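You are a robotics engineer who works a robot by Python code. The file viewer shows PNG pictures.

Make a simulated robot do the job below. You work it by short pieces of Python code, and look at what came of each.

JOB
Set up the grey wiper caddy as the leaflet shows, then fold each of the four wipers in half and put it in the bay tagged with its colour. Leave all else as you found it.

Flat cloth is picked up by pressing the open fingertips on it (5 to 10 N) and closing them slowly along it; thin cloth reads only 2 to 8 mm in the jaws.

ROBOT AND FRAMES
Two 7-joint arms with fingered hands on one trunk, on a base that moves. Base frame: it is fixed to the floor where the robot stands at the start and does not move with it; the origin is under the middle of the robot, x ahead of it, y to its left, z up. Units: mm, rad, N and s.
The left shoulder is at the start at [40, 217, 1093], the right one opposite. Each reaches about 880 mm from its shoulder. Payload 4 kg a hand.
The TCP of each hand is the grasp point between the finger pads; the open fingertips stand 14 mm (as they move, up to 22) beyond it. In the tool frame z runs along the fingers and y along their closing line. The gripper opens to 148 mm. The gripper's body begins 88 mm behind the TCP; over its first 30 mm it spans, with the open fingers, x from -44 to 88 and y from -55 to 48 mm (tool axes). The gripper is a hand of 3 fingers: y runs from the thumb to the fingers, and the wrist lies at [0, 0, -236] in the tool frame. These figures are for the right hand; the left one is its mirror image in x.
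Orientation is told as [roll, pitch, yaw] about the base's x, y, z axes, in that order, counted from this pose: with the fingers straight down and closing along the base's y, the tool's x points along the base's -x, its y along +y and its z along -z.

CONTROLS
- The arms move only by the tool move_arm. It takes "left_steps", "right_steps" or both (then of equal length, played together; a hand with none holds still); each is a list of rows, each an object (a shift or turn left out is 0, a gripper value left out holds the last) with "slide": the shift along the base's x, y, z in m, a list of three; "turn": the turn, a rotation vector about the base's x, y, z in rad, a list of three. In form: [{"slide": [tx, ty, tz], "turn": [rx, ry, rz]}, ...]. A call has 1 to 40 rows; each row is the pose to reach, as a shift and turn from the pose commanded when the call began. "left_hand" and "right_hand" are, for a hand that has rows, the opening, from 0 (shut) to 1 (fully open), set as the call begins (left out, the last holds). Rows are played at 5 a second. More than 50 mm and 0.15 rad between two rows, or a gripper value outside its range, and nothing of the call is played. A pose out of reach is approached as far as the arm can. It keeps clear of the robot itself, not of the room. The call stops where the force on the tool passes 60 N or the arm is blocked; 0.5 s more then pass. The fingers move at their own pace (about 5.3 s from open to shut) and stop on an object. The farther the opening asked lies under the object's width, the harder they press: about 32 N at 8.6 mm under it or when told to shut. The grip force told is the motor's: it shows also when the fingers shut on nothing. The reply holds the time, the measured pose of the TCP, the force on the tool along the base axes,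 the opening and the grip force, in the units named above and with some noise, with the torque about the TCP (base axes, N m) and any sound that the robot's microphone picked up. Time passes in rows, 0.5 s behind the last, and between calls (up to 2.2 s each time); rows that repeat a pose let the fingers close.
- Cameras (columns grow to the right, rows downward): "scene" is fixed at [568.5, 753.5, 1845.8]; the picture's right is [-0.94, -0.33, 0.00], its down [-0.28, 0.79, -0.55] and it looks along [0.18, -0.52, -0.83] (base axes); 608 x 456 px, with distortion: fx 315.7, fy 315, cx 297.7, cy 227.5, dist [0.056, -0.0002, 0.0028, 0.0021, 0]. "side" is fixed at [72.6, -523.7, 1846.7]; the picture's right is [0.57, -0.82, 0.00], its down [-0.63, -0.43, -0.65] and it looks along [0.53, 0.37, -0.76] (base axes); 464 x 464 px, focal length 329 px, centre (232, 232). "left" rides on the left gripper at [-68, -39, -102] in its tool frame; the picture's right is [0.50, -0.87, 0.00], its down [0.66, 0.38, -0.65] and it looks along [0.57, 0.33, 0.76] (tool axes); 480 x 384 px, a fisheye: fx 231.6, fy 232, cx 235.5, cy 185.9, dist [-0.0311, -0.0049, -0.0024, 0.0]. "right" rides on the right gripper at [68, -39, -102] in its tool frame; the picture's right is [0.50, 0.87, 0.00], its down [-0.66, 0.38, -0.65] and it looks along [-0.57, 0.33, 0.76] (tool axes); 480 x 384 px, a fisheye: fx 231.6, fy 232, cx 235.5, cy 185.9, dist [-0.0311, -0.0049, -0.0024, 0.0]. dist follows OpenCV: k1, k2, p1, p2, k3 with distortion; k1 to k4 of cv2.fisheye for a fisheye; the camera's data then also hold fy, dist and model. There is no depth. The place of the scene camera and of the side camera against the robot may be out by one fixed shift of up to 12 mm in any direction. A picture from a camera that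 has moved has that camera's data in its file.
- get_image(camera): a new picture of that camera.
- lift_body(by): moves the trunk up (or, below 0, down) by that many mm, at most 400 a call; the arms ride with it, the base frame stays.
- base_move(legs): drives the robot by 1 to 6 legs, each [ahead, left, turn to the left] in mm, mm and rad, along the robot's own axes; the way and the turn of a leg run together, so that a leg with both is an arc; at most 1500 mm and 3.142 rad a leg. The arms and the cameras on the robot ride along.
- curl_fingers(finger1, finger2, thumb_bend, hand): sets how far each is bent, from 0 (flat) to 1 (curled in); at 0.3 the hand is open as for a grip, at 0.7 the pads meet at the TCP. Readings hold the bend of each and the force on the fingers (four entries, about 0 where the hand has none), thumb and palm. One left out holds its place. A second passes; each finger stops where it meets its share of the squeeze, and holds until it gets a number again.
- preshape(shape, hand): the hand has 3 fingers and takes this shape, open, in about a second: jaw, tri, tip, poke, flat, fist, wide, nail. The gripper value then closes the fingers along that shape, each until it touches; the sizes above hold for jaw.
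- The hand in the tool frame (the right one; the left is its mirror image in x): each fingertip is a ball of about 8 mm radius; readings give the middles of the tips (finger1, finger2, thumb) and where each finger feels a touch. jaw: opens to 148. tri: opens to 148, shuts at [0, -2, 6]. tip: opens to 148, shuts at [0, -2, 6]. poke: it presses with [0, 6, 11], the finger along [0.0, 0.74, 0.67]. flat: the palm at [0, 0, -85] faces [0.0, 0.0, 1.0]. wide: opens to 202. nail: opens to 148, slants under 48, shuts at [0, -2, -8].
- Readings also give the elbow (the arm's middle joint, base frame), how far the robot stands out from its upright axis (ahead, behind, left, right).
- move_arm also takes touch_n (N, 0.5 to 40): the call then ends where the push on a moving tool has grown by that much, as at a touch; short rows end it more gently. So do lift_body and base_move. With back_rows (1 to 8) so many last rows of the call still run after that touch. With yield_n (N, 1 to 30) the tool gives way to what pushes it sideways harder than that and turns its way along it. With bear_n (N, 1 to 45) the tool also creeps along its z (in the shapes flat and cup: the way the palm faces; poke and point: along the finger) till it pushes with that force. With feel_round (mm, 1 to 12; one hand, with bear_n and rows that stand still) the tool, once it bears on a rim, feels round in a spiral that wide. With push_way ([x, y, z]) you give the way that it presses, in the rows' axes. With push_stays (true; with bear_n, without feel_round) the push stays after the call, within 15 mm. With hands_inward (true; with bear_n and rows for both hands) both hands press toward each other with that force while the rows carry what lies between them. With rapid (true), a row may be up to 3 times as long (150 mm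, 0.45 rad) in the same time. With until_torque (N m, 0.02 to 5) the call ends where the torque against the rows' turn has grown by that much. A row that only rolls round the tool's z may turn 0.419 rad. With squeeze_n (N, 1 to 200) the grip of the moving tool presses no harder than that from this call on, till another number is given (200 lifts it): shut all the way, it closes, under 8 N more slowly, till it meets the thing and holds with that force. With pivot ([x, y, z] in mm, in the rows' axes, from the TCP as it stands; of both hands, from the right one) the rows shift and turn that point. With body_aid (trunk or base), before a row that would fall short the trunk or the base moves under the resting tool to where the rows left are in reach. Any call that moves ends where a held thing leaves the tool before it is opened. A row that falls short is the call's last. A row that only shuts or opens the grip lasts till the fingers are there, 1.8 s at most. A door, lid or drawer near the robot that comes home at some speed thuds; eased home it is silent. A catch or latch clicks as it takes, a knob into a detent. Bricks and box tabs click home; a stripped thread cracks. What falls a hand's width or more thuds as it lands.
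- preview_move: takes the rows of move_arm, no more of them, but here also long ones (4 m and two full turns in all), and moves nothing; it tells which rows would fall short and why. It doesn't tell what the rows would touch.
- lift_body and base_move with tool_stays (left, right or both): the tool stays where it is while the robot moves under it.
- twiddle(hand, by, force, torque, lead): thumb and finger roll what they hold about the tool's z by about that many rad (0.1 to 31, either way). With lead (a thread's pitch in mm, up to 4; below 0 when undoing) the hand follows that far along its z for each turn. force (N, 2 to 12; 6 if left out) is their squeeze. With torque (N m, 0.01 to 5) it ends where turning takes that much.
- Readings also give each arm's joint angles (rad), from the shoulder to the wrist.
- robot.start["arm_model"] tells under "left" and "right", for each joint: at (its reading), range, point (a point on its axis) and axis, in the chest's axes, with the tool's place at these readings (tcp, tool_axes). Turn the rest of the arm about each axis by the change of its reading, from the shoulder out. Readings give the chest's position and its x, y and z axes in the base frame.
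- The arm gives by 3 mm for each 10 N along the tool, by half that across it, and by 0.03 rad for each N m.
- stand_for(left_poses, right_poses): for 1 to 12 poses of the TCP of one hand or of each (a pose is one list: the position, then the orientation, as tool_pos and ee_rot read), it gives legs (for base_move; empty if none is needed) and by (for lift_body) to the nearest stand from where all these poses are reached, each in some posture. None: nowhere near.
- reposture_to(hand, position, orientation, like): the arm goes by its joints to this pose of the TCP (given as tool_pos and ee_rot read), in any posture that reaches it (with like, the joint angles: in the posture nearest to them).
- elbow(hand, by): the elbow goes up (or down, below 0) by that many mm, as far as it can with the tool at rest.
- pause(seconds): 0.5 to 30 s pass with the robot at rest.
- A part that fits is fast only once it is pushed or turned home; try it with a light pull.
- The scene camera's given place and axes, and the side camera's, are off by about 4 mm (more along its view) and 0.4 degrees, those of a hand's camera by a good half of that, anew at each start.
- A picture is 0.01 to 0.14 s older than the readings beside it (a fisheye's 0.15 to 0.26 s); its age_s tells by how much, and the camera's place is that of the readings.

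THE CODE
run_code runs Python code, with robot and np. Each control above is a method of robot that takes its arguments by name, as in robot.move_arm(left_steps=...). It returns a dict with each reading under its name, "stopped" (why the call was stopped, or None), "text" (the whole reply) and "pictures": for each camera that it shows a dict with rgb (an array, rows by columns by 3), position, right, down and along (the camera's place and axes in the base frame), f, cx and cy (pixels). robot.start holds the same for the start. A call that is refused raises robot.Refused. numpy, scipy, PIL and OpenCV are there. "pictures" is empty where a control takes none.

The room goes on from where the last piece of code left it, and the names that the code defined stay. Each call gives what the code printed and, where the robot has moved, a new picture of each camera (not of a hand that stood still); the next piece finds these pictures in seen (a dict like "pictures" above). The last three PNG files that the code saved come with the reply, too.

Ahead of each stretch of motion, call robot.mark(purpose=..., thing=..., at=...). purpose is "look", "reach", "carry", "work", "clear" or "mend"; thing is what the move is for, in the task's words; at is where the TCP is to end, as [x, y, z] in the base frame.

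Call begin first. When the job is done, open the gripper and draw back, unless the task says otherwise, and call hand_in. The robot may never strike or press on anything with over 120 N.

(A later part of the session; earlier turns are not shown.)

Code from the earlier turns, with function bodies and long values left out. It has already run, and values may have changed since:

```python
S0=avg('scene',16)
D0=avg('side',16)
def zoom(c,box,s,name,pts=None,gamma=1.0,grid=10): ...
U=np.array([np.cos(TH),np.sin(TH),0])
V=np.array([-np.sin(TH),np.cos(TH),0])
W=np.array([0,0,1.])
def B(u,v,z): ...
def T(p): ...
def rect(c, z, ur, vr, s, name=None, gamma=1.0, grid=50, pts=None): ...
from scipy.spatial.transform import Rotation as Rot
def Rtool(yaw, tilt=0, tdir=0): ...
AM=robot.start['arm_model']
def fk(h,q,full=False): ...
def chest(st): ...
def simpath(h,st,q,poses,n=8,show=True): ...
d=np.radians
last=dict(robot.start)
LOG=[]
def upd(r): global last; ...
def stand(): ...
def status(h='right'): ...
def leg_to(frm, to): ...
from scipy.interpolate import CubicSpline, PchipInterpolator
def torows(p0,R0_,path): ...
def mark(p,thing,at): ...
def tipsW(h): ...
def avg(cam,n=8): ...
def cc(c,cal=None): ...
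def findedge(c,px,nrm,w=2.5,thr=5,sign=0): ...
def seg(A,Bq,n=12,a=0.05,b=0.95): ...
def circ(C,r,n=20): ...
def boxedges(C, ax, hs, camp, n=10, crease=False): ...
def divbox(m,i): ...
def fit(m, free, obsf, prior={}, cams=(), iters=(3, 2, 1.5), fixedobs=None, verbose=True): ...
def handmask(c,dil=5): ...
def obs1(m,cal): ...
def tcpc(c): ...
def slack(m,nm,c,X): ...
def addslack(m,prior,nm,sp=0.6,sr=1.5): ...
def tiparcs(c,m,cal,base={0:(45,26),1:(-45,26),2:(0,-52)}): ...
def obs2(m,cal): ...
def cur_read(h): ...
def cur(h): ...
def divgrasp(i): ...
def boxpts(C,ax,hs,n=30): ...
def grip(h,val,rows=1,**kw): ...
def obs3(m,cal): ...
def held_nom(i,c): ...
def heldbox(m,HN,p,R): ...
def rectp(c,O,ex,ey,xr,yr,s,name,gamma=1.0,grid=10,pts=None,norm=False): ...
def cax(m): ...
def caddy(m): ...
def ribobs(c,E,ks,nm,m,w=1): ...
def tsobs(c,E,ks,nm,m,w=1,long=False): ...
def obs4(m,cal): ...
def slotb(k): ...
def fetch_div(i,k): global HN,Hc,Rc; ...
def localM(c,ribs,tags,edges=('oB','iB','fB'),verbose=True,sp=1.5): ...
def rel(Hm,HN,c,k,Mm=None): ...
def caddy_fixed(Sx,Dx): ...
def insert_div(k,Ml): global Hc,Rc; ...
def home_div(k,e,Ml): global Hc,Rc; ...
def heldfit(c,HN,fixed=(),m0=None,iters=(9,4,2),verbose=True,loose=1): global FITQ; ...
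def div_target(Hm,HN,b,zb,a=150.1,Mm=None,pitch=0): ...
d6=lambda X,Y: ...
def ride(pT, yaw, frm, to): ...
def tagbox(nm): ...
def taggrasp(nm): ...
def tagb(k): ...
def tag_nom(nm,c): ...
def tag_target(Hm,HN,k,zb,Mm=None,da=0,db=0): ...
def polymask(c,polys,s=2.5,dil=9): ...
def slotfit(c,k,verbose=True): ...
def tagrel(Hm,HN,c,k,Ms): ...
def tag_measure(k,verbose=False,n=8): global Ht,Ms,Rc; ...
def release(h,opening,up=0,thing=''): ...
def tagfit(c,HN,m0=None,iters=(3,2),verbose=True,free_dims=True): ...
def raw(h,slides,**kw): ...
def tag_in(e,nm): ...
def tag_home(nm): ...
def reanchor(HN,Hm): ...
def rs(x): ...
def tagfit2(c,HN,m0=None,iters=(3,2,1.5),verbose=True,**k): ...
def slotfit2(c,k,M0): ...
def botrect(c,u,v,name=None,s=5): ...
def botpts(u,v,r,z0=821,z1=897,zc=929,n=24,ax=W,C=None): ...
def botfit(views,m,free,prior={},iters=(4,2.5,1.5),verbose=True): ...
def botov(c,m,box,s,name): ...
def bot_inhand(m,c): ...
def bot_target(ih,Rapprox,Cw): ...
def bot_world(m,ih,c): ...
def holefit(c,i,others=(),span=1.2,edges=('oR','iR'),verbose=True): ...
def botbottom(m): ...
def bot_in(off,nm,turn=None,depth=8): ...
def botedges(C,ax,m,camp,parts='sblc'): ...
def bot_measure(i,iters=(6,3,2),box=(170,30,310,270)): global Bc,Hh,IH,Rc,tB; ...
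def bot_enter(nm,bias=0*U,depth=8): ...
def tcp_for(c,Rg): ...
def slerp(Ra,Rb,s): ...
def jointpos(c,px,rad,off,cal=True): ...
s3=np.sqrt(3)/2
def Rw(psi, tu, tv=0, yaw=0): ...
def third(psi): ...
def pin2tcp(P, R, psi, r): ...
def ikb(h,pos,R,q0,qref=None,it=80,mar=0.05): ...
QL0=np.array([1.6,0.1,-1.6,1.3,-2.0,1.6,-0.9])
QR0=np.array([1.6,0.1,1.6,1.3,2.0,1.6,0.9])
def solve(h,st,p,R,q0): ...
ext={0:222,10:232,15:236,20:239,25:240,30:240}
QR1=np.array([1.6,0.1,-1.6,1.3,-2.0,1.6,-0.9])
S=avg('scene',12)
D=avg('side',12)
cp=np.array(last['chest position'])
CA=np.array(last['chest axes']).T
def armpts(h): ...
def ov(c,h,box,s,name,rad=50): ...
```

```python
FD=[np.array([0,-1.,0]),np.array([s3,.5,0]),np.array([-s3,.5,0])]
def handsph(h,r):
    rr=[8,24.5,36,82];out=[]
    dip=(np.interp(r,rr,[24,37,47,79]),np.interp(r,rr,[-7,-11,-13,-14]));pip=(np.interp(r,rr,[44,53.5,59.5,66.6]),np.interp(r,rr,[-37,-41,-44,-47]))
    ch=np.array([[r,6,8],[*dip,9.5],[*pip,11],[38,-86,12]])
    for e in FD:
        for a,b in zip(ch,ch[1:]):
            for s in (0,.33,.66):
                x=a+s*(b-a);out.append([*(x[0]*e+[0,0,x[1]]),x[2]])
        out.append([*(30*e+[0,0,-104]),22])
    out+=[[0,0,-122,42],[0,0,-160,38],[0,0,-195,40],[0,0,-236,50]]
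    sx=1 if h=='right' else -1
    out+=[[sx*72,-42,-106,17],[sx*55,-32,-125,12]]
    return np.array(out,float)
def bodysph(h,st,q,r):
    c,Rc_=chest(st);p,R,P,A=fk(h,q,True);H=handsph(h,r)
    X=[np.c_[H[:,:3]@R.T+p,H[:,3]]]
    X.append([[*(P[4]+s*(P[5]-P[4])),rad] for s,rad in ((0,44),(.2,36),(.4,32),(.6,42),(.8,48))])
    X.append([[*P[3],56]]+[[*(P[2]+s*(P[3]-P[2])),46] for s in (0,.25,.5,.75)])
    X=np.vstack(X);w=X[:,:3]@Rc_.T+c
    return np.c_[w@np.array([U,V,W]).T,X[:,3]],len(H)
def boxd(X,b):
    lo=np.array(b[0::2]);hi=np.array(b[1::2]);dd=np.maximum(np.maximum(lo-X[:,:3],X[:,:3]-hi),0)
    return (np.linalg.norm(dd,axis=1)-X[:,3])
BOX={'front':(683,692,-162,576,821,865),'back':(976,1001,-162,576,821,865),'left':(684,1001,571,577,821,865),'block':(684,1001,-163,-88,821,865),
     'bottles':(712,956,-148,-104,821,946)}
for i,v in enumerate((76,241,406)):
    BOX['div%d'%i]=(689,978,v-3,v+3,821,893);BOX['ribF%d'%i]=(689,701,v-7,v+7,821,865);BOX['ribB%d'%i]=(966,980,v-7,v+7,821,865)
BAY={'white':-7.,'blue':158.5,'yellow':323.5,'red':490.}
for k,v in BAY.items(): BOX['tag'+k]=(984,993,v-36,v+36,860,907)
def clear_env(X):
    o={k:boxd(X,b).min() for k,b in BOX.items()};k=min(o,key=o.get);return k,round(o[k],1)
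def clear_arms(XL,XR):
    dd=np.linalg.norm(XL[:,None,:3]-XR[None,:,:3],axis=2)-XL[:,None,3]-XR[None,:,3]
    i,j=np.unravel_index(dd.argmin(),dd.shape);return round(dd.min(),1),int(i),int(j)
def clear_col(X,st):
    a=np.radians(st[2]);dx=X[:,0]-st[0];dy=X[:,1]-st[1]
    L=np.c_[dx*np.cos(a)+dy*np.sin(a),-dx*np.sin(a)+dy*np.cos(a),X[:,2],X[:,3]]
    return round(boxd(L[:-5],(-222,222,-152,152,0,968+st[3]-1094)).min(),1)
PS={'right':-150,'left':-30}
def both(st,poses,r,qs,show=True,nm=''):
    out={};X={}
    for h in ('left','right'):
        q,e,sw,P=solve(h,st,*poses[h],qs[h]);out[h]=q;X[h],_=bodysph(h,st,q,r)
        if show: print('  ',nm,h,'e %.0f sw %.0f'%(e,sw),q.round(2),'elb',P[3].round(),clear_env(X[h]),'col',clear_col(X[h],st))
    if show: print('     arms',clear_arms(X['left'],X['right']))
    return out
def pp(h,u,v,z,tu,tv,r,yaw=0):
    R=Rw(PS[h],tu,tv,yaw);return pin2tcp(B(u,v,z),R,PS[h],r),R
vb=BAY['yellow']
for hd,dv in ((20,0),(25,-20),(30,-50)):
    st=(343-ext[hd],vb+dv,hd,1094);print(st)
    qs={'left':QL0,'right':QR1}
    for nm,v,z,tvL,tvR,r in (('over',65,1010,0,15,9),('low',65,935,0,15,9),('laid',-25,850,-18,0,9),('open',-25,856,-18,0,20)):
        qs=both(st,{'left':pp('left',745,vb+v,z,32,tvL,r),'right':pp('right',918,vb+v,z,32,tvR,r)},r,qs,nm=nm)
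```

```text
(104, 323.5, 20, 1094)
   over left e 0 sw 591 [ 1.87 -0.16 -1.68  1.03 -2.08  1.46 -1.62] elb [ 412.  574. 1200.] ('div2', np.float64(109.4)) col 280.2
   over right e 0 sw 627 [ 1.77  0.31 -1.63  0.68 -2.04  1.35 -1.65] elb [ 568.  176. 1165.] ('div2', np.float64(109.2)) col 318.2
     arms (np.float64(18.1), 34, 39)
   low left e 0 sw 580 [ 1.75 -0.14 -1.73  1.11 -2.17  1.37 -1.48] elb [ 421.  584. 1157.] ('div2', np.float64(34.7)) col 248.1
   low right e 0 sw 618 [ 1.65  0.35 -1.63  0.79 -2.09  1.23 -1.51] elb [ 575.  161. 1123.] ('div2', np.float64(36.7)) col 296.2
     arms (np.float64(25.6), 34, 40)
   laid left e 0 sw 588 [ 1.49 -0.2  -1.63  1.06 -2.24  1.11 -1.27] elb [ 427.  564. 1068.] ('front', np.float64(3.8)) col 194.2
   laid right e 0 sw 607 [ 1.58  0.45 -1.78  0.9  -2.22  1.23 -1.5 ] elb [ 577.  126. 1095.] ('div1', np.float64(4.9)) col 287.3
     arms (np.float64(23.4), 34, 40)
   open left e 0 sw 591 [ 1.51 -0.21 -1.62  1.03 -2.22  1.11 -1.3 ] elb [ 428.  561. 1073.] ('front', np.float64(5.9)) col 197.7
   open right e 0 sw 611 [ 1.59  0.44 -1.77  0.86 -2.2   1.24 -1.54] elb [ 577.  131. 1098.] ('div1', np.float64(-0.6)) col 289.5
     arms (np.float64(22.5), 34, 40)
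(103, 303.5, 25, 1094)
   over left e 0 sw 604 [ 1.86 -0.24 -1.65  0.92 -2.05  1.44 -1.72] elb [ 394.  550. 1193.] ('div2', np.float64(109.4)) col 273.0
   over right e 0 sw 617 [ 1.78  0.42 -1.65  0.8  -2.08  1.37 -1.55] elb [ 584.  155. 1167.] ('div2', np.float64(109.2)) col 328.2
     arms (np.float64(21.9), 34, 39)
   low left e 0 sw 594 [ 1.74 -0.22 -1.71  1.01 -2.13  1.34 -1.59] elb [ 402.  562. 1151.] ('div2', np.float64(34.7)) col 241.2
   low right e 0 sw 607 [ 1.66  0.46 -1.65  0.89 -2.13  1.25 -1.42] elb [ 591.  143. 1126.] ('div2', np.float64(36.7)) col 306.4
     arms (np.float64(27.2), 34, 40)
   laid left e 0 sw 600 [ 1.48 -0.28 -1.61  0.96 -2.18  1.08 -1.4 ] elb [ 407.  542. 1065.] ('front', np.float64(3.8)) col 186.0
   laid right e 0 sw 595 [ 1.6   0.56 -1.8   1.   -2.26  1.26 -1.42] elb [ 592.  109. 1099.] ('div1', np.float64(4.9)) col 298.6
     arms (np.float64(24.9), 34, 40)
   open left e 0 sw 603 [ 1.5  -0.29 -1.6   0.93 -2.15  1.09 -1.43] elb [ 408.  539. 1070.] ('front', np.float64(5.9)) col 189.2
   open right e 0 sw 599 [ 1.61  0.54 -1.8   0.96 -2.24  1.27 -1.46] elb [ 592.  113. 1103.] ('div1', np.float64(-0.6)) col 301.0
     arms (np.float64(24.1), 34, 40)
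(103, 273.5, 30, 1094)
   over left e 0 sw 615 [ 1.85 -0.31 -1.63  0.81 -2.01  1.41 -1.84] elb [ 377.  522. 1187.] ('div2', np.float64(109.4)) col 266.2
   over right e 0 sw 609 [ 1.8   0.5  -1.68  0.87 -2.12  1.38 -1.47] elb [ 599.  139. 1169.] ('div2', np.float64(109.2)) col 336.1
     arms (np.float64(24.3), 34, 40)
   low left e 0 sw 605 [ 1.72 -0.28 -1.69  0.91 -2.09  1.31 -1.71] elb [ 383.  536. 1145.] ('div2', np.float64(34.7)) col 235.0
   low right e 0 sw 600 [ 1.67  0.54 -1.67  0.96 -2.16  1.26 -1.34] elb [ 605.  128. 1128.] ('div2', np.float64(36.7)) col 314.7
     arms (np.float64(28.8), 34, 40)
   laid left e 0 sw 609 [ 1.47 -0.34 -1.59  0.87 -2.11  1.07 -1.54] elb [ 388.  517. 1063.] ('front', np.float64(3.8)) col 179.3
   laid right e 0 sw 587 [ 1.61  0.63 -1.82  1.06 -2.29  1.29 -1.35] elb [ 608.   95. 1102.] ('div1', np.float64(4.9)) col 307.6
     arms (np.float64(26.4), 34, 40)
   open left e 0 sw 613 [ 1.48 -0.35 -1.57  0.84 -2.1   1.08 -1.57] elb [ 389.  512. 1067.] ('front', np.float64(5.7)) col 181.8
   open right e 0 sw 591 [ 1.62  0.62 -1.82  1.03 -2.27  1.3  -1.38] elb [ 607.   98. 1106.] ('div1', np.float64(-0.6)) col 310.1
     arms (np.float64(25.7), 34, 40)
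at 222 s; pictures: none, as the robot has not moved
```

```python
vw=-228
for uc,dv,hd,tu in ((50,-10,24,25),(60,-10,24,22),(40,-10,24,28)):
    st=(uc,vw+dv,hd,1094);print(st,tu)
    qs={'left':QL0,'right':QR1}
    for nm,z,r in (('pre',900,37),('pick',831,37),('shut',831,9),('lift',1000,9)):
        qs=both(st,{'left':pp('left',432,vw,z,tu,0,r),'right':pp('right',607,vw,z,tu,0,r)},r,qs,nm=nm)
        if nm=='pre' and uc==50: qpre=dict(qs)
def jline(h,st,qa,qb,n=10,show=True):
    c,Rc_=chest(st);pa=fk(h,qa)[0];pb=fk(h,qb)[0];dev=0;zm=1e9
    for s in np.linspace(0,1,n+1):
        q=qa+s*(qb-qa);p,R,P,A=fk(h,q,True);t=np.clip((p-pa)@(pb-pa)/max((pb-pa)@(pb-pa),1e-6),0,1);dd=np.linalg.norm(p-pa-t*(pb-pa));dev=max(dev,dd)
        if show: print('   s %.1f dev %.0f tcp'%(s,dd),T(Rc_@p+c).round(),'wrist',T(Rc_@P[5]+c).round(),'elb',T(Rc_@P[3]+c).round())
    return dev
qa=simpath('right',(*stand(),1094),np.array(last['right_joint angles']),[('up',cur('right')[0]+85*W,cur('right')[1])])
qb=qpre['right'];qb2=qb.copy();qb2[4]+=np.pi;qb2[5]*=-1;qb2[6]+=np.pi
st=(50,vw-10,24,1094)
print(qb.round(2));jline('right',st,qa,qb);print(qb2.round(2));jline('right',st,qa,qb2)
```

```text
(50, -238, 24, 1094) 25
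   pre left e 0 sw 409 [ 1.87 -0.14 -1.71  1.98 -2.29  1.62 -0.81] elb [ 339.   42. 1197.] ('front', np.float64(211.4)) col 65.4
   pre right e 0 sw 402 [ 1.89  0.71 -1.91  2.01 -2.36  1.7  -0.87] elb [ 517. -502. 1180.] ('front', np.float64(82.5)) col 217.5
     arms (np.float64(46.1), 26, 30)
   pick left e 0 sw 409 [ 1.75 -0.17 -1.84  1.98 -2.43  1.57 -0.72] elb [ 351.   36. 1150.] ('front', np.float64(200.6)) col 46.9
   pick right e 0 sw 402 [ 1.75  0.7  -1.95  2.01 -2.48  1.62 -0.76] elb [ 526. -496. 1139.] ('block', np.float64(61.1)) col 183.1
     arms (np.float64(46.0), 26, 30)
   shut left e 0 sw 399 [ 1.74 -0.18 -1.85  2.02 -2.46  1.58 -0.68] elb [ 352.   34. 1148.] ('front', np.float64(224.8)) col 34.1
   shut right e 0 sw 392 [ 1.74  0.7  -1.96  2.05 -2.51  1.64 -0.72] elb [ 527. -494. 1136.] ('block', np.float64(74.3)) col 169.6
     arms (np.float64(61.5), 26, 30)
   lift left e 0 sw 416 [ 2.04 -0.09 -1.55  1.95 -2.09  1.69 -0.94] elb [ 312.   48. 1261.] ('bottles', np.float64(272.9)) col 95.5
   lift right e 0 sw 410 [ 2.09  0.7  -1.86  1.98 -2.19  1.82 -1.  ] elb [ 496. -507. 1237.] ('bottles', np.float64(128.4)) col 248.4
     arms (np.float64(61.5), 26, 30)
(60, -238, 24, 1094) 22
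   pre left e 0 sw 411 [ 1.86 -0.13 -1.69  1.98 -2.24  1.63 -0.85] elb [ 349.   44. 1195.] ('front', np.float64(209.6)) col 62.4
   pre right e 0 sw 404 [ 1.88  0.71 -1.88  2.   -2.3   1.71 -0.9 ] elb [ 527. -503. 1179.] ('block', np.float64(81.5)) col 221.6
     arms (np.float64(50.4), 26, 30)
   pick left e 0 sw 410 [ 1.74 -0.16 -1.82  1.98 -2.38  1.57 -0.75] elb [ 361.   38. 1148.] ('front', np.float64(198.3)) col 46.2
   pick right e 0 sw 404 [ 1.74  0.7  -1.93  2.   -2.42  1.63 -0.79] elb [ 536. -497. 1137.] ('block', np.float64(60.0)) col 186.5
     arms (np.float64(50.3), 26, 30)
   shut left e 0 sw 400 [ 1.73 -0.17 -1.83  2.02 -2.4   1.59 -0.71] elb [ 361.   36. 1146.] ('front', np.float64(221.7)) col 33.4
   shut right e 0 sw 393 [ 1.73  0.7  -1.93  2.05 -2.45  1.64 -0.75] elb [ 536. -496. 1135.] ('block', np.float64(72.6)) col 173.0
     arms (np.float64(66.2), 26, 30)
   lift left e 0 sw 419 [ 2.04 -0.09 -1.53  1.94 -2.04  1.71 -0.97] elb [ 323.   49. 1259.] ('bottles', np.float64(271.4)) col 90.3
   lift right e 0 sw 412 [ 2.08  0.7  -1.84  1.97 -2.14  1.84 -1.03] elb [ 507. -507. 1236.] ('bottles', np.float64(127.9)) col 245.5
     arms (np.float64(66.2), 26, 30)
(40, -238, 24, 1094) 28
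   pre left e 0 sw 407 [ 1.88 -0.14 -1.73  1.99 -2.34  1.61 -0.78] elb [ 329.   41. 1199.] ('front', np.float64(213.3)) col 68.6
   pre right e 0 sw 400 [ 1.9   0.7  -1.93  2.02 -2.41  1.69 -0.84] elb [ 507. -501. 1182.] ('front', np.float64(82.5)) col 213.3
     arms (np.float64(42.0), 26, 30)
   pick left e 0 sw 408 [ 1.75 -0.18 -1.86  1.99 -2.49  1.56 -0.69] elb [ 341.   33. 1152.] ('front', np.float64(203.1)) col 44.7
   pick right e 0 sw 401 [ 1.76  0.69 -1.98  2.01 -2.54  1.62 -0.73] elb [ 516. -494. 1140.] ('block', np.float64(62.0)) col 179.7
     arms (np.float64(42.0), 26, 30)
   shut left e 0 sw 398 [ 1.75 -0.18 -1.88  2.03 -2.52  1.58 -0.64] elb [ 342.   31. 1149.] ('front', np.float64(228.0)) col 31.7
   shut right e 0 sw 391 [ 1.75  0.69 -1.98  2.05 -2.57  1.63 -0.69] elb [ 517. -492. 1137.] ('block', np.float64(76.1)) col 166.3
     arms (np.float64(57.0), 26, 30)
   lift left e 0 sw 413 [ 2.05 -0.09 -1.56  1.97 -2.14  1.67 -0.91] elb [ 302.   47. 1262.] ('bottles', np.float64(274.4)) col 101.1
   lift right e 0 sw 407 [ 2.09  0.69 -1.88  1.99 -2.24  1.8  -0.98] elb [ 486. -506. 1238.] ('bottles', np.float64(128.9)) col 250.8
     arms (np.float64(57.0), 26, 30)
up err 0/0 [ 2.44  1.21  0.54  2.34  0.73  2.38 -1.59] sw 317 elbow [ 737.  101. 1199.]
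[ 1.89  0.71 -1.91  2.01 -2.36  1.7  -0.87]
   s 0.0 dev 0 tcp [ 149. -801.  987.] wrist [  80. -708. 1193.] elb [ 359. -716. 1199.]
   s 0.1 dev 83 tcp [ 119. -746. 1044.] wrist [ 100. -686. 1271.] elb [ 374. -700. 1215.]
   s 0.2 dev 173 tcp [ 103. -673. 1108.] wrist [ 136. -646. 1340.] elb [ 390. -681. 1228.]
   s 0.3 dev 257 tcp [ 110. -584. 1168.] wrist [ 185. -593. 1392.] elb [ 408. -660. 1237.]
   s 0.4 dev 320 tcp [ 146. -485. 1212.] wrist [ 243. -529. 1422.] elb [ 426. -638. 1242.]
   s 0.5 dev 349 tcp [ 209. -385. 1225.] wrist [ 304. -459. 1427.] elb [ 445. -614. 1242.]
   s 0.6 dev 336 tcp [ 292. -297. 1203.] wrist [ 365. -390. 1407.] elb [ 462. -589. 1237.]
   s 0.7 dev 282 tcp [ 383. -235. 1148.] wrist [ 420. -328. 1362.] elb [ 479. -566. 1228.]
   s 0.8 dev 198 tcp [ 473. -205. 1072.] wrist [ 466. -277. 1296.] elb [ 494. -543. 1215.]
   s 0.9 dev 98 tcp [ 554. -205.  989.] wrist [ 500. -243. 1216.] elb [ 506. -522. 1199.]
   s 1.0 dev 0 tcp [ 621. -228.  913.] wrist [ 522. -228. 1127.] elb [ 517. -502. 1180.]
[ 1.89  0.71 -1.91  2.01  0.79 -1.7   2.27]
   s 0.0 dev 0 tcp [ 149. -801.  987.] wrist [  80. -708. 1193.] elb [ 359. -716. 1199.]
   s 0.1 dev 111 tcp [  66. -765. 1052.] wrist [ 100. -686. 1271.] elb [ 374. -700. 1215.]
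   s 0.2 dev 252 tcp [  -7. -712. 1164.] wrist [ 136. -646. 1340.] elb [ 390. -681. 1228.]
   s 0.3 dev 407 tcp [ -33. -626. 1308.] wrist [ 185. -593. 1392.] elb [ 408. -660. 1237.]
   s 0.4 dev 537 tcp [  10. -501. 1446.] wrist [ 243. -529. 1422.] elb [ 426. -638. 1242.]
   s 0.5 dev 600 tcp [ 121. -353. 1531.] wrist [ 304. -459. 1427.] elb [ 445. -614. 1242.]
   s 0.6 dev 573 tcp [ 278. -213. 1536.] wrist [ 365. -390. 1407.] elb [ 462. -589. 1237.]
   s 0.7 dev 461 tcp [ 446. -115. 1459.] wrist [ 420. -328. 1362.] elb [ 479. -566. 1228.]
   s 0.8 dev 298 tcp [ 592.  -81. 1331.] wrist [ 466. -277. 1296.] elb [ 494. -543. 1215.]
   s 0.9 dev 133 tcp [ 694. -110. 1198.] wrist [ 500. -243. 1216.] elb [ 506. -522. 1199.]
   s 1.0 dev 0 tcp [ 750. -177. 1098.] wrist [ 521. -228. 1127.] elb [ 517. -502. 1180.]
at 222 s; pictures: none, as the robot has not moved
```

```python
p,R=cur('right');st0=(*stand(),1094);q0=np.array(last['right_joint angles'])
stp=(50,vw-10,24,1094)
def qtarget(z):
    return solve('right',stp,*pp('right',607,vw,z,25,0,37),QR1)[0]
for (u,v,z,yw,tl) in ((730,-125,1120,12,29),(730,-60,1150,12,25),(730,20,1120,30,25),(700,100,1100,40,25),(680,150,1120,50,20),(650,200,1080,50,20),(720,-40,1200,20,25)):
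    Rl=Rtool(d(yw),d(tl),d(yw))
    qa=simpath('right',st0,q0,[('up',p+85*W,R)],show=False)
    qa=simpath('right',st0,qa,[('hi %s'%((u,v,z),),B(u,v,z),Rl)],n=16)
    print('     dev',[round(jline('right',stp,qa,qtarget(zz),20,False)) for zz in (900,950,1000)])
```

```text
hi (730, -125, 1120) err 0/0 [ 2.64  0.98  0.13  2.1   0.4   2.45 -1.43] sw 379 elbow [ 695.  117. 1286.]
     dev [328, 315, 306]
hi (730, -60, 1150) err 0/0 [ 2.4   0.84  0.28  2.09  0.27  2.47 -1.27] sw 383 elbow [ 666.  187. 1291.]
     dev [326, 315, 307]
hi (730, 20, 1120) err 0/0 [ 2.25  0.68  0.55  2.19  0.31  2.4  -1.38] sw 356 elbow [ 629.  246. 1289.]
     dev [351, 341, 334]
hi (700, 100, 1100) err 0/0 [ 2.1   0.47  0.7   2.33  0.31  2.37 -1.41] sw 320 elbow [ 572.  308. 1277.]
     dev [357, 349, 345]
hi (680, 150, 1120) err 0/0 [ 2.07  0.3   0.75  2.23  0.19  2.41 -1.37] sw 345 elbow [ 516.  337. 1280.]
     dev [370, 363, 359]
hi (650, 200, 1080) err 0/15 [ 1.91  0.16  0.84  2.38  0.25  2.42 -1.3 ] sw 307 elbow [ 469.  377. 1234.]
     dev [370, 364, 361]
hi (720, -40, 1200) err 0/0 [ 2.48  0.68  0.24  1.96  0.14  2.5  -1.28] sw 414 elbow [ 625.  194. 1335.]
     dev [333, 322, 315]
at 222 s; pictures: none, as the robot has not moved
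```

```python
from scipy.optimize import minimize
qa=simpath('right',st0,q0,[('up',p+80*W,R)],show=False)
qb=qtarget(905)
def selfclear(q,r=36):
    p_,R_,P,A=fk('right',q,True);H=handsph('right',r);X=np.c_[H[:,:3]@R_.T+p_,H[:,3]]
    dch=boxd(X,(-130,130,-165,165,-200,95)).min();dhd=boxd(X,(-110,130,-80,80,0,400)).min()
    sh=np.array([P[1]+s*(P[3]-P[1]) for s in np.linspace(0,1,7)])
    dsh=(np.linalg.norm(X[:,None,:3]-sh[None],axis=2)-X[:,None,3]-65).min()
    fa=np.array([P[4]+s*(P[5]-P[4]) for s in (0,.2,.4)])
    dfa=(np.linalg.norm(X[:-5,None,:3]-fa[None],axis=2)-X[:-5,None,3]-42).min()
    return min(dch,dhd,dsh,dfa)
def cost(qm):
    d1=jline('right',stp,qa,qm,8,False);d2=jline('right',stp,qm,qb,8,False)
    sc=min(selfclear(a+s*(b-a)) for a,b in((qa,qm),(qm,qb)) for s in (0.25,.5,.75,1.0))
    L=np.linalg.norm(fk('right',qa)[0]-fk('right',qm)[0])+np.linalg.norm(fk('right',qb)[0]-fk('right',qm)[0])
    return L/1000+0.3*(np.linalg.norm(qm-qa)+np.linalg.norm(qm-qb))+(max(0,d1-150)**2+max(0,d2-150)**2+max(0,65-sc)**2)/400
res=minimize(cost,(qa+qb)/2,method='Nelder-Mead',options={'maxfev':900,'xatol':.01,'fatol':.001})
qm=res.x;print(qm.round(2),res.fun,selfclear(qm))
jline('right',st0,qa,qm,6);print();jline('right',stp,qm,qb,8)
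print(qa.round(2),qb.round(2))
```

```text
[ 2.02  1.19 -0.81  2.06 -0.8   1.73 -1.35] 2.403207245149967 64.21923747909997
   s 0.0 dev 0 tcp [ 730. -126.  982.] wrist [ 618. -152. 1188.] elb [ 738.  100. 1196.]
   s 0.2 dev 63 tcp [ 666. -148. 1031.] wrist [ 611. -133. 1259.] elb [ 736.  110. 1200.]
   s 0.3 dev 118 tcp [ 593. -150. 1097.] wrist [ 601.  -92. 1325.] elb [ 733.  122. 1202.]
   s 0.5 dev 150 tcp [ 519. -119. 1170.] wrist [ 589.  -31. 1377.] elb [ 730.  135. 1201.]
   s 0.7 dev 145 tcp [ 450.  -50. 1236.] wrist [ 577.   46. 1410.] elb [ 727.  149. 1198.]
   s 0.8 dev 94 tcp [ 395.   55. 1275.] wrist [ 565.  132. 1420.] elb [ 724.  163. 1192.]
   s 1.0 dev 0 tcp [ 362.  181. 1274.] wrist [ 555.  219. 1404.] elb [ 721.  177. 1183.]

   s 0.0 dev 0 tcp [ 282. -340. 1274.] wrist [ 395. -502. 1404.] elb [ 423. -671. 1183.]
   s 0.1 dev 33 tcp [ 337. -297. 1241.] wrist [ 427. -457. 1388.] elb [ 439. -651. 1187.]
   s 0.2 dev 53 tcp [ 388. -262. 1198.] wrist [ 455. -413. 1366.] elb [ 454. -631. 1190.]
   s 0.4 dev 62 tcp [ 436. -237. 1148.] wrist [ 478. -371. 1337.] elb [ 468. -610. 1192.]
   s 0.5 dev 61 tcp [ 480. -221. 1096.] wrist [ 496. -332. 1303.] elb [ 480. -589. 1193.]
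   s 0.6 dev 52 tcp [ 520. -214. 1044.] wrist [ 509. -298. 1264.] elb [ 491. -567. 1192.]
   s 0.8 dev 37 tcp [ 557. -214.  996.] wrist [ 517. -269. 1222.] elb [ 501. -546. 1190.]
   s 0.9 dev 18 tcp [ 590. -220.  953.] wrist [ 521. -245. 1177.] elb [ 509. -524. 1187.]
   s 1.0 dev 0 tcp [ 621. -228.  918.] wrist [ 522. -228. 1132.] elb [ 516. -503. 1183.]
[ 2.43  1.22  0.56  2.34  0.75  2.37 -1.6 ] [ 1.9   0.71 -1.9   2.01 -2.35  1.71 -0.88]
at 222 s; pictures: none, as the robot has not moved
```

```python
def base_sweep(frm,to,n=20):
    leg=leg_to(frm,to);u,v,h=frm[0],frm[1],np.radians(frm[2]);worst=[]
    E=lambda hh:np.interp(abs(hh),[0,15,30,55,70,90],[222,236,241,223,196,155])
    for i in range(n):
        hm=h+leg[2]/n/2;u+=(leg[0]*np.cos(hm)-leg[1]*np.sin(hm))/n;v+=(leg[0]*np.sin(hm)+leg[1]*np.cos(hm))/n;h+=leg[2]/n
        worst.append(u+E(np.degrees(h)))
    return leg,np.round(worst),(round(u),round(v))
print(base_sweep(stand(),(50,vw-10,24)))
p,R=cur('right')
mark('clear','brown bottle',p+80*W)
zs=[0,0,0,0,6,22,44,64,76,80]
rows=[{'slide':[0,0,z/1000]} for z in zs]
r=upd(robot.move_arm(right_steps=rows,left_steps=[{'slide':[0,0,0]}]*len(rows),right_hand=58/148,left_hand=58/148,squeeze_n=200));status('right');status('left')
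```

```text
([-292.3790624729602, -31.50110166976778, -1.1562615618883174], array([338., 345., 351., 356., 361., 365., 367., 368., 369., 369., 366., 361., 355., 348., 341., 333., 324., 315., 303., 289.]), (50, -238))
right t 226.5 T [ 730.1 -125.4  981.8] zdir [ 0.48  0.11 -0.87] ydir [-0.2   0.98  0.01] F [-0.2 -1.3 -1.9] tq [ 0.2  -0.16  0.09] gap 57.7 gf 0.0 stop None
   q [ 2.48  1.23  0.51  2.33  0.72  2.39 -1.62] elb [ 739.   96. 1196.] tips [[31.4, 18.1, 5.4], [-31.8, 18.3, 5.8], [0.0, -37.0, 6.3]] stand [175.   10.3  90.3] chestz 1094.1
left t 226.5 T [ 114.2  456.3 1025.8] zdir [-0. -0. -1.] ydir [-1. -0.  0.] F [1.1 0.4 0.1] tq [-0.06  0.21  0.  ] gap 58.8 gf 0.1 stop None
   q [ 1.98  0.38 -1.6   1.74 -1.83  1.99 -0.86] elb [-152.  369. 1235.] tips [[-33.3, 17.8, 5.2], [32.2, 17.9, 6.4], [0.1, -37.4, 5.6]] stand [175.   10.3  90.3] chestz 1094.1
at 226 s; pictures: scene, right, left, side
```

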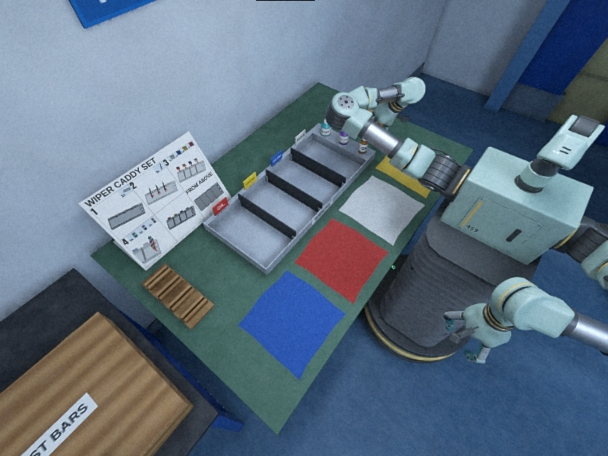

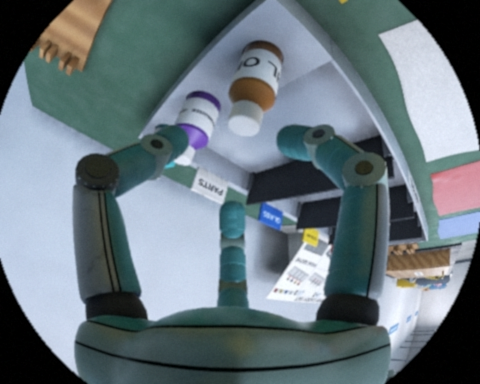

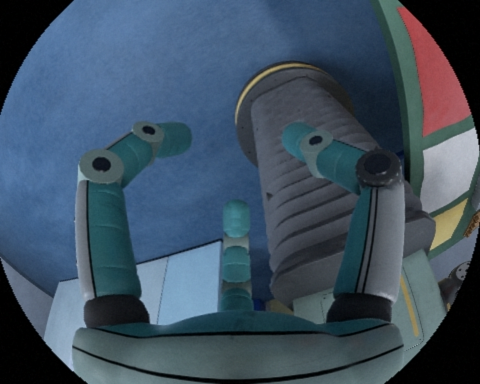

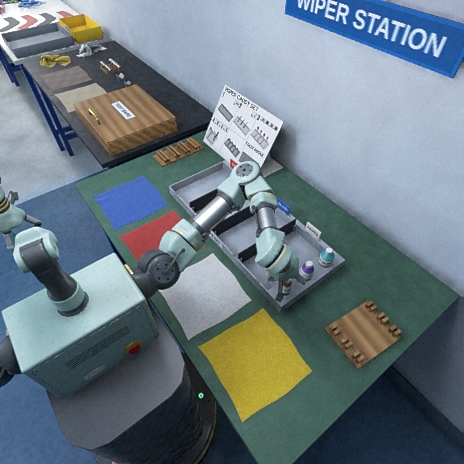

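```python
RZ0=np.diag([-1.,1,-1])
def rpy(R): return [float(x) for x in Rot.from_matrix(R@RZ0.T).as_euler('xyz')]
p,R=cur('right');print(np.round(rpy(R),3),last['right_ee_rot'])
def worldpose(h,q):
    cp=np.array(last['chest position']);CA=np.array(last['chest axes']).T
    p_,R_=fk(h,q);return cp+CA@p_,CA@R_
pm,Rm=worldpose('right',qm);print(T(pm))
mid=(88,-85,72);end=(50,vw-10,24)
print(base_sweep(stand(),mid));print(base_sweep(mid,end))
mark('reach','yellow wiper',pp('right',607,vw,831,25,0,37)[0])
try:
    r=upd(robot.reposture_to(hand='right',position=[float(x) for x in pm],orientation=rpy(Rm),like=[float(x) for x in qm]));status('right')
    print([l for l in r['text'].split('\n') if not l.startswith(('left_','right_'))])
except robot.Refused as e: print('refused',e)
```

```text
[ 0.01 -0.51 -0.12] [0.016, -0.511, -0.122]
[ 363.01  183.32 1273.58]
([-107.97197311707434, 71.62453696935391, -0.31950352093103934], array([328., 326., 324., 322., 320., 318., 316., 313., 311., 308., 306., 303., 301., 298., 295., 292., 289., 286., 283., 280.]), (88, -85))
([-143.28153654190623, -76.35071804444127, -0.8377580409572782], array([286., 291., 296., 301., 305., 309., 312., 313., 313., 313., 313., 312., 311., 310., 308., 306., 304., 300., 295., 289.]), (50, -238))
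right t 229.4 T [ 363.7  184.6 1274.4] zdir [-0.82 -0.16 -0.55] ydir [ 0.34  0.63 -0.7 ] F [-1.4  1.3  5.5] tq [ 0.03 -0.94  0.23] gap 58.1 gf 0.1 stop None
   q [ 2.    1.18 -0.74  2.06 -0.81  1.73 -1.31] elb [ 719.  187. 1180.] tips [[31.4, 18.1, 5.4], [-31.8, 18.3, 5.8], [0.0, -37.0, 6.3]] stand [175.   10.3  90.3] chestz 1093.5
['clock: 229.4', 'trunk travel left (down, up): [-265.0, 241.0]', 'robot x, y, heading: [169.3, -45.5, 1.255]', 'stands out: [540.0, 280.0, 380.0, 620.0]', 'chest position: [170.2, -42.8, 1093.5]', 'chest axes: [[0.3131, 0.9497, -0.0036], [-0.9497, 0.3131, 0.0013], [0.0024, 0.003, 1.0]]']
at 229 s; pictures: scene, right, side
```

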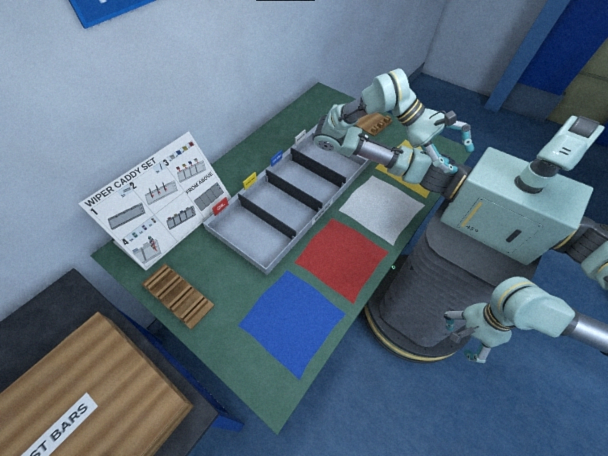

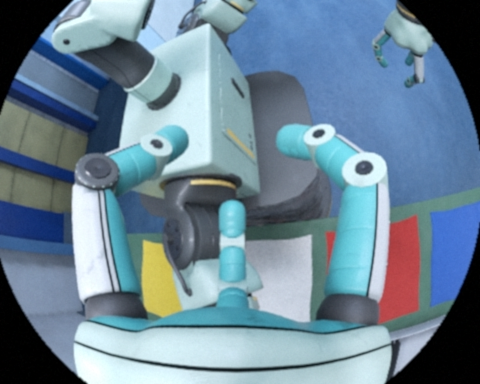

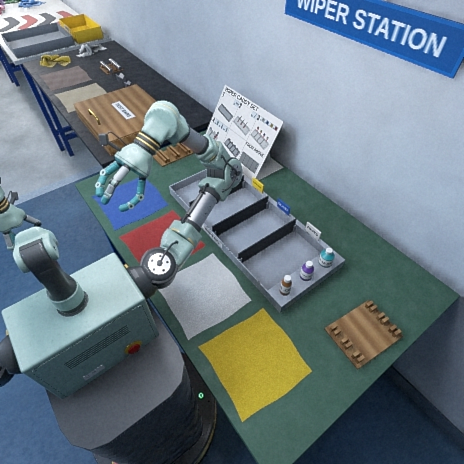

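```python
S=avg('scene',16);D=avg('side',16);S1,D1=S,D
from scipy import ndimage as ndi
def outline(c,uc,vc,z=822.5,half=150,s=1.0):
    im=rect(cc(c),z,(uc-half-5,uc+half+5),(vc-half-8,vc+half+8),s,None,grid=0).astype(float)
    H_,W_=im.shape[:2];ch=im/im.sum(2,keepdims=True)
    col=np.median(ch[H_//2-40:H_//2+40,W_//2-40:W_//2+40].reshape(-1,3),0);bg=np.median(ch[8:14].reshape(-1,3),0)
    t=((ch-bg)@(col-bg))/((col-bg)@(col-bg))
    L=im.sum(2);lc=np.median(L[H_//2-40:H_//2+40,W_//2-40:W_//2+40]);lb=np.median(L[8:14])
    if lc>1.5*lb and np.linalg.norm(col-bg)<0.11: t=(L-lb)/(lc*0.9-lb)
    m=ndi.binary_opening(t>0.5,iterations=3);lab,_=ndi.label(m);m=ndi.binary_fill_holes(lab==lab[H_//2,W_//2])
    yy,xx=np.nonzero(m);uu=uc+half+5-yy/s;vv=vc+half+8-xx/s
    cs=[]
    for a,b in((-1,-1),(-1,1),(1,1),(1,-1)):
        k=np.argsort(-(a*uu+b*vv))[:6];cs.append([uu[k].mean()+a*2,vv[k].mean()+b*2])
    return np.array(cs),np.array([uu.mean(),vv.mean()]),len(uu)/s/s,(uu,vv)
WP={}
for k,vc in (('yellow',-228),('white',62),('red',352),('blue',643)):
    for nm,c in (('S',S),('D',D),('S0',S0),('D0',D0)):
        try:
            cs,cen,ar,(uu,vv)=outline(c,522,vc)
            e=(cs[2]+cs[3]-cs[0]-cs[1])/2;yaw=np.arctan2(e[1],e[0])
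            print(k,nm,cs.round().tolist(),cen.round(1),round(ar**.5,1),'yaw %.1f'%np.degrees(yaw))
            WP[k,nm]=(cen,yaw,cs)
        except Exception as ex: print(k,nm,ex)
```

```text
yellow S [[368.0, -337.0], [466.0, -140.0], [587.0, -176.0], [633.0, -362.0]] [ 513.1 -272.1] 186.6 yaw -9.0
yellow D [[382.0, -340.0], [400.0, -92.0], [651.0, -113.0], [633.0, -359.0]] [ 519.6 -228.4] 251.6 yaw -4.5
yellow S0 [[406.0, -385.0], [398.0, -69.0], [650.0, -109.0], [633.0, -362.0]] [ 509.8 -238.2] 256.4 yaw -1.9
yellow D0 [[378.0, -341.0], [367.0, -70.0], [663.0, -69.0], [635.0, -362.0]] [ 518.2 -215.9] 279.6 yaw -2.1
white S [[387.0, -53.0], [395.0, 196.0], [648.0, 183.0], [638.0, -67.0]] [522.4  62.5] 250.0 yaw -3.0
white D [[388.0, -55.0], [401.0, 165.0], [648.0, 182.0], [638.0, -67.0]] [526.5  56.5] 243.9 yaw 0.5
white S0 [[367.0, -95.0], [397.0, 196.0], [648.0, 183.0], [639.0, -68.0]] [521.3  63.1] 244.7 yaw 1.5
white D0 [[388.0, -41.0], [396.0, 193.0], [649.0, 182.0], [644.0, -92.0]] [527.1  50. ] 259.9 yaw -6.9
red S [[397.0, 230.0], [394.0, 478.0], [642.0, 478.0], [645.0, 232.0]] [523.2 352.2] 249.1 yaw 0.1
red D [[428.0, 217.0], [368.0, 510.0], [647.0, 510.0], [646.0, 251.0]] [527.8 372.7] 245.9 yaw 4.0
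red S0 [[397.0, 232.0], [394.0, 478.0], [642.0, 478.0], [644.0, 232.0]] [523.3 352.1] 249.0 yaw -0.1
red D0 [[396.0, 226.0], [406.0, 442.0], [642.0, 474.0], [647.0, 230.0]] [532.8 333.6] 223.9 yaw 4.3
blue S [[395.0, 523.0], [398.0, 770.0], [648.0, 766.0], [645.0, 518.0]] [525.2 641.8] 249.2 yaw -1.0
blue D [[394.0, 515.0], [398.0, 768.0], [649.0, 739.0], [645.0, 512.0]] [526.6 631.4] 247.7 yaw -3.7
blue S0 [[396.0, 523.0], [398.0, 771.0], [647.0, 767.0], [645.0, 518.0]] [525.2 641.9] 249.1 yaw -1.0
blue D0 [[409.0, 486.0], [380.0, 801.0], [654.0, 769.0], [648.0, 506.0]] [521.1 644.2] 281.8 yaw -1.2
at 229 s; pictures: none, as the robot has not moved
```

```python
WIP={'yellow':(520.5,-228.4,-4.5),'white':(523,62.5,-3.0),'red':(524,352.2,0.0),'blue':(526,641.8,-1.0)}
mid=(100,-85,70);end=(52,-240,23)
print(base_sweep(stand(),mid)[1].max(),base_sweep(mid,end)[1].max())
r=upd(robot.base_move(legs=[leg_to(stand(),mid),leg_to(mid,end)]));status('right');status('left')
```

```text
329.0 322.0
right t 232.9 T [ 282.1 -348.6 1274.5] zdir [-0.47  0.7  -0.55] ydir [ 0.71 -0.07 -0.7 ] F [1.8 2.1 5.6] tq [-0.89 -0.27  0.39] gap 58.1 gf 0.1 stop None
   q [ 2.    1.17 -0.74  2.06 -0.81  1.73 -1.3 ] elb [ 423. -675. 1181.] tips [[31.4, 18.1, 5.4], [-31.8, 18.3, 5.8], [0.0, -37.0, 6.3]] stand [  48.4 -241.8   22.7] chestz 1093.5
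left t 232.9 T [ 437.7  -14.7 1026.4] zdir [-0.  0. -1.] ydir [-0.39  0.92  0.  ] F [ 0.5 -0.3 -0.1] tq [0.04 0.09 0.  ] gap 58.8 gf 0.0 stop None
   q [ 1.99  0.39 -1.6   1.74 -1.83  1.99 -0.87] elb [ 253.  199. 1235.] tips [[-33.3, 17.8, 5.2], [32.2, 17.9, 6.4], [0.1, -37.4, 5.6]] stand [  48.4 -241.8   22.7] chestz 1093.5
at 233 s; pictures: scene, right, left, side
```

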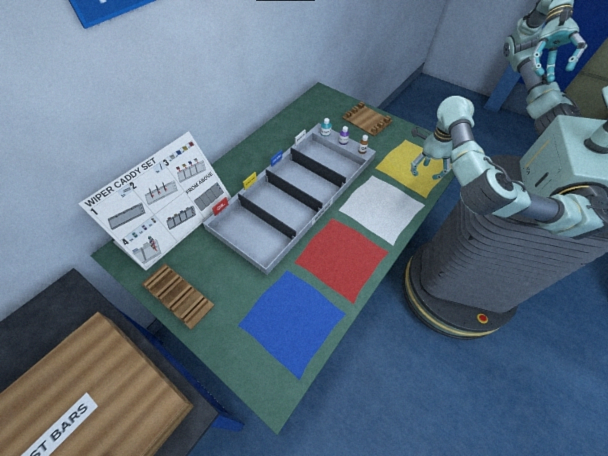

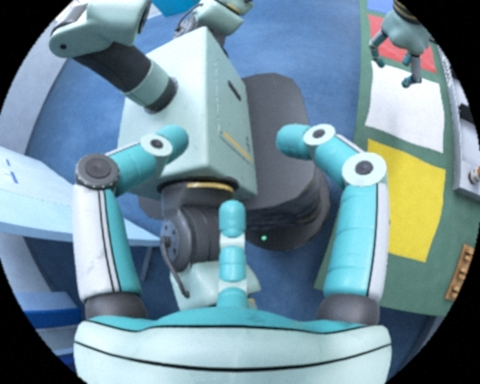

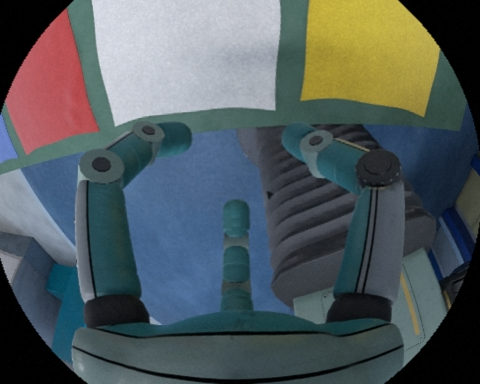

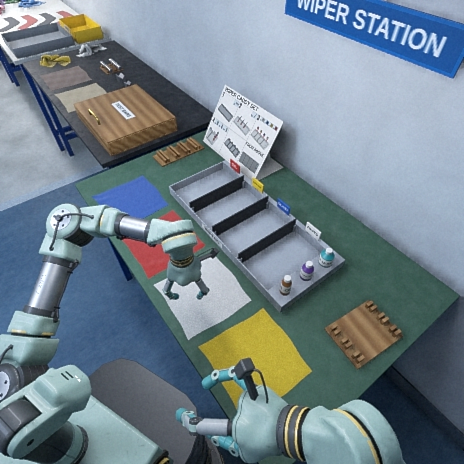

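```python
TU=25;RO=37;DN=88
def pinchpt(k,h,z):
    u,v,yw=WIP[k];s=DN*(1 if h=='right' else -1)
    return u+s*np.cos(d(yw)),v+s*np.sin(d(yw)),z
def pickpose(k,h,z,r=RO): return pp(h,*pinchpt(k,h,z),TU,0,r,WIP[k][2])
def ST(): return (*stand(),last['chest position'][2])
def Q(): return {h:np.array(last[h+'_joint angles']) for h in('left','right')}
ph,Rh=pickpose('yellow','right',915)
qb,e,sw,P=solve('right',ST(),ph,Rh,qb);print(qb.round(2),e,P[3].round())
qa=Q()['right'];print(jline('right',ST(),qa,qb,8,False))
XL,_=bodysph('left',ST(),Q()['left'],37)
print([(clear_arms(XL,bodysph('right',ST(),qa+s*(qb-qa),37)[0])[0],clear_env(bodysph('right',ST(),qa+s*(qb-qa),37)[0])[1]) for s in np.linspace(0,1,8)])
mark('reach','yellow wiper',pickpose('yellow','right',831)[0])
try:
    r=upd(robot.reposture_to(hand='right',position=[float(x) for x in ph],orientation=rpy(Rh),like=[float(x) for x in qb]));status('right')
except robot.Refused as e: print('refused',e)
```

```text
[ 1.92  0.67 -1.89  1.97 -2.33  1.75 -0.85] 0.001423971123627399 [ 510. -504. 1190.]
66.36945386394062
[(np.float64(277.2), np.float64(541.3)), (np.float64(216.1), np.float64(459.0)), (np.float64(181.0), np.float64(375.2)), (np.float64(136.7), np.float64(294.4)), (np.float64(103.3), np.float64(219.6)), (np.float64(99.5), np.float64(157.7)), (np.float64(132.1), np.float64(115.3)), (np.float64(126.9), np.float64(89.3))]
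right t 236.1 T [ 622.3 -234.1  929.2] zdir [ 0.42 -0.04 -0.91] ydir [ 0.38 -0.9   0.21] F [-0.1 -0.6 -0.5] tq [ 0.1  -0.05  0.1 ] gap 58.1 gf 0.1 stop None
   q [ 1.93  0.68 -1.89  2.   -2.33  1.76 -0.83] elb [ 513. -504. 1193.] tips [[31.4, 18.1, 5.4], [-31.8, 18.3, 5.8], [0.0, -37.0, 6.3]] stand [  48.3 -241.8   22.7] chestz 1093.8
at 236 s; pictures: scene, right, side
```

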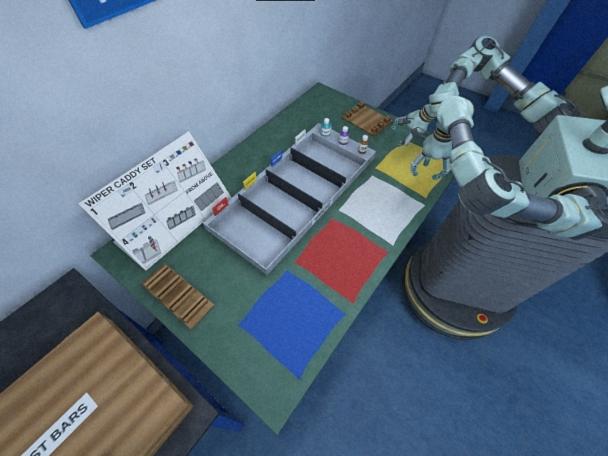

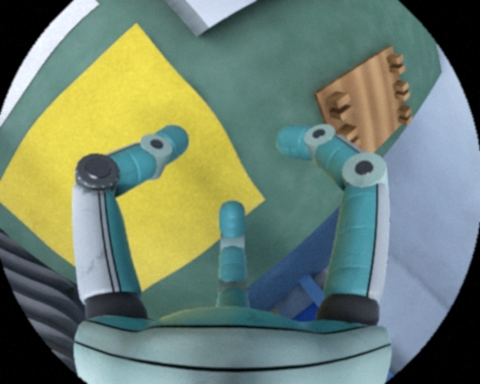

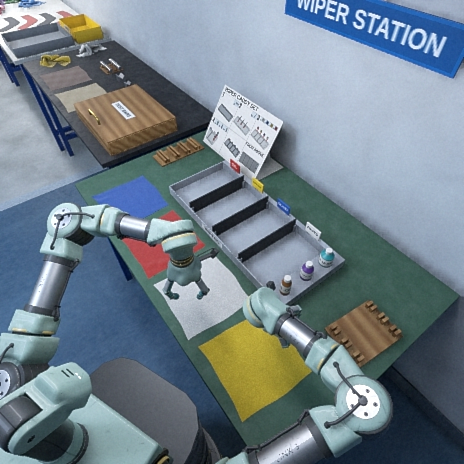

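```python
Rc=avg('right',6)
cs=WP['yellow','D'][2]
o=rect(cc(Rc),822.5,(350,700),(-400,-50),2.2,'a.png',pts=list(cs)+[pinchpt('yellow',h,0)[:2] for h in('left','right')])
def mkpath2(start,wps,step=40,rstep=0.12,n=None,ease=True,hold=0,w=None):
    # wps: list of {h:(p,R)}; both hands share the timing
    HS=list(start);Y={};segs=[]
    for h in HS:
        p0,R0_=start[h];P=[p0]+[np.array(x[h][0],float) for x in wps]
        rv=[np.zeros(3)]+[Rot.from_matrix(x[h][1]@R0_.T).as_rotvec() for x in wps]
        P=np.array(P);rv=np.array(rv);Y[h]=np.c_[np.array([T(p) for p in P]),rv]
        segs.append(np.maximum(np.linalg.norm(np.diff(P,axis=0),axis=1)/step,np.linalg.norm(np.diff(rv,axis=0),axis=1)/rstep))
    seg=np.maximum(np.max(segs,axis=0),1e-3)*(1 if w is None else np.array(w));s=np.r_[0,np.cumsum(seg)]
    N=n or max(1,int(np.ceil(s[-1]+(2 if ease else 0))))
    while True:
        ww=np.ones(N)
        if ease and N>=4: ww[0]=0.45;ww[-1]=0.35;ww[-2]=0.75;ww[1]=min(ww[1],0.85)
        ss=np.cumsum(ww)/ww.sum()*s[-1];out={};ok=True
        for h in HS:
            y=PchipInterpolator(s,Y[h])(ss);out[h]=[(B(*a[:3]),Rot.from_rotvec(a[3:]).as_matrix()@start[h][1]) for a in y]
            pp_=[start[h]]+out[h]
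            ok&=all(np.linalg.norm(a[0]-b[0])<49 and Rot.from_matrix(a[1]@b[1].T).magnitude()<0.147 for a,b in zip(pp_,pp_[1:]))
        if ok or n: break
        N+=1
    return {h:out[h]+[out[h][-1]]*hold for h in HS}
def cur2(): return {h:cur(h) for h in('left','right')}
def rows2(start,path): return {h+'_steps':torows(*start[h],path[h]) for h in path}
def extra(r):
    ex=[l for l in r['text'].split('\n') if not l.startswith(('left_','right_','clock','trunk tr','robot x','stands out','chest ','right joints','left joints'))]
    if ex: print(ex)
def st2():
    for h in('left','right'):
        status(h);print('   ff',last[h+'_finger forces'],'meanF',last.get(h+'_mean force'))
def go2(wps,gl=None,gr=None,step=40,rstep=0.12,n=None,ease=True,hold=0,w=None,preview=False,start=None,**kw):
    s=start or cur2();path=mkpath2(s,wps,step,rstep,n,ease,hold,w);a=rows2(s,path)
    if preview:
        r=robot.preview_move(**a);print(len(a['left_steps']),r['text']);return path
    if gl is not None: a['left_hand']=float(gl)
    if gr is not None: a['right_hand']=float(gr)
    r=upd(robot.move_arm(**a,**kw));extra(r);st2();return r
def moved(pose,frm,to):
    # pose wanted at stand 'to' -> same robot-relative pose at stand 'frm'
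    a=np.radians(frm[2]-to[2]);Rz=Rot.from_rotvec(W*a).as_matrix()
    return B(frm[0],frm[1],0)+Rz@(pose[0]-B(to[0],to[1],0)),Rz@pose[1]
UQ={'left':744,'right':920}
def baypose(k,h,v,z,tv,r=9,tu=32): return pp(h,UQ[h],BAY[k]+v,z,tu,tv,r)
HH=('left','right')
sq=(103,BAY['yellow']-12,23)
wps=[{h:pickpose('yellow',h,z) for h in HH} for z in (880,838)]+[{h:pickpose('yellow',h,1000,9) for h in HH}]
for v,z,tvL,tvR in ((65,1010,0,15),(65,935,0,15),(-25,850,-18,0)):
    wps.append({h:moved(baypose('yellow',h,v,z,tv),stand(),sq) for h,tv in zip(HH,(tvL,tvR))})
path=go2(wps,preview=True,step=45,rstep=0.14)
```

```text
37 left hand would fall short: row 5, 6, 7, 8, 9, 10, 11, 12, 13, 14, 15, 16 (row 5: the arm would meet the other arm; short by 15.0 mm and 0.07 rad; the last pose is in reach with the trunk moved by -200.0 mm; with body_aid the robot looks for a place from which the rows are in reach)
right hand would fall short: row 16, 17 (row 16: the arm would meet the other arm; short by 26.0 mm and 0.0 rad; another posture of the arm reaches the last pose; with body_aid the robot looks for a place from which the rows are in reach)
left fingertips at the last pose, as now bent (base frame): [[608.0, -466.0, 870.0], [569.0, -431.0, 832.0], [550.0, -489.0, 852.0]]
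right fingertips at the last pose, as now bent (base frame): [[771.0, -532.0, 872.0], [717.0, -547.0, 842.0], [737.0, -487.0, 842.0]]
at 236 s; pictures: scene, side, a.png
```

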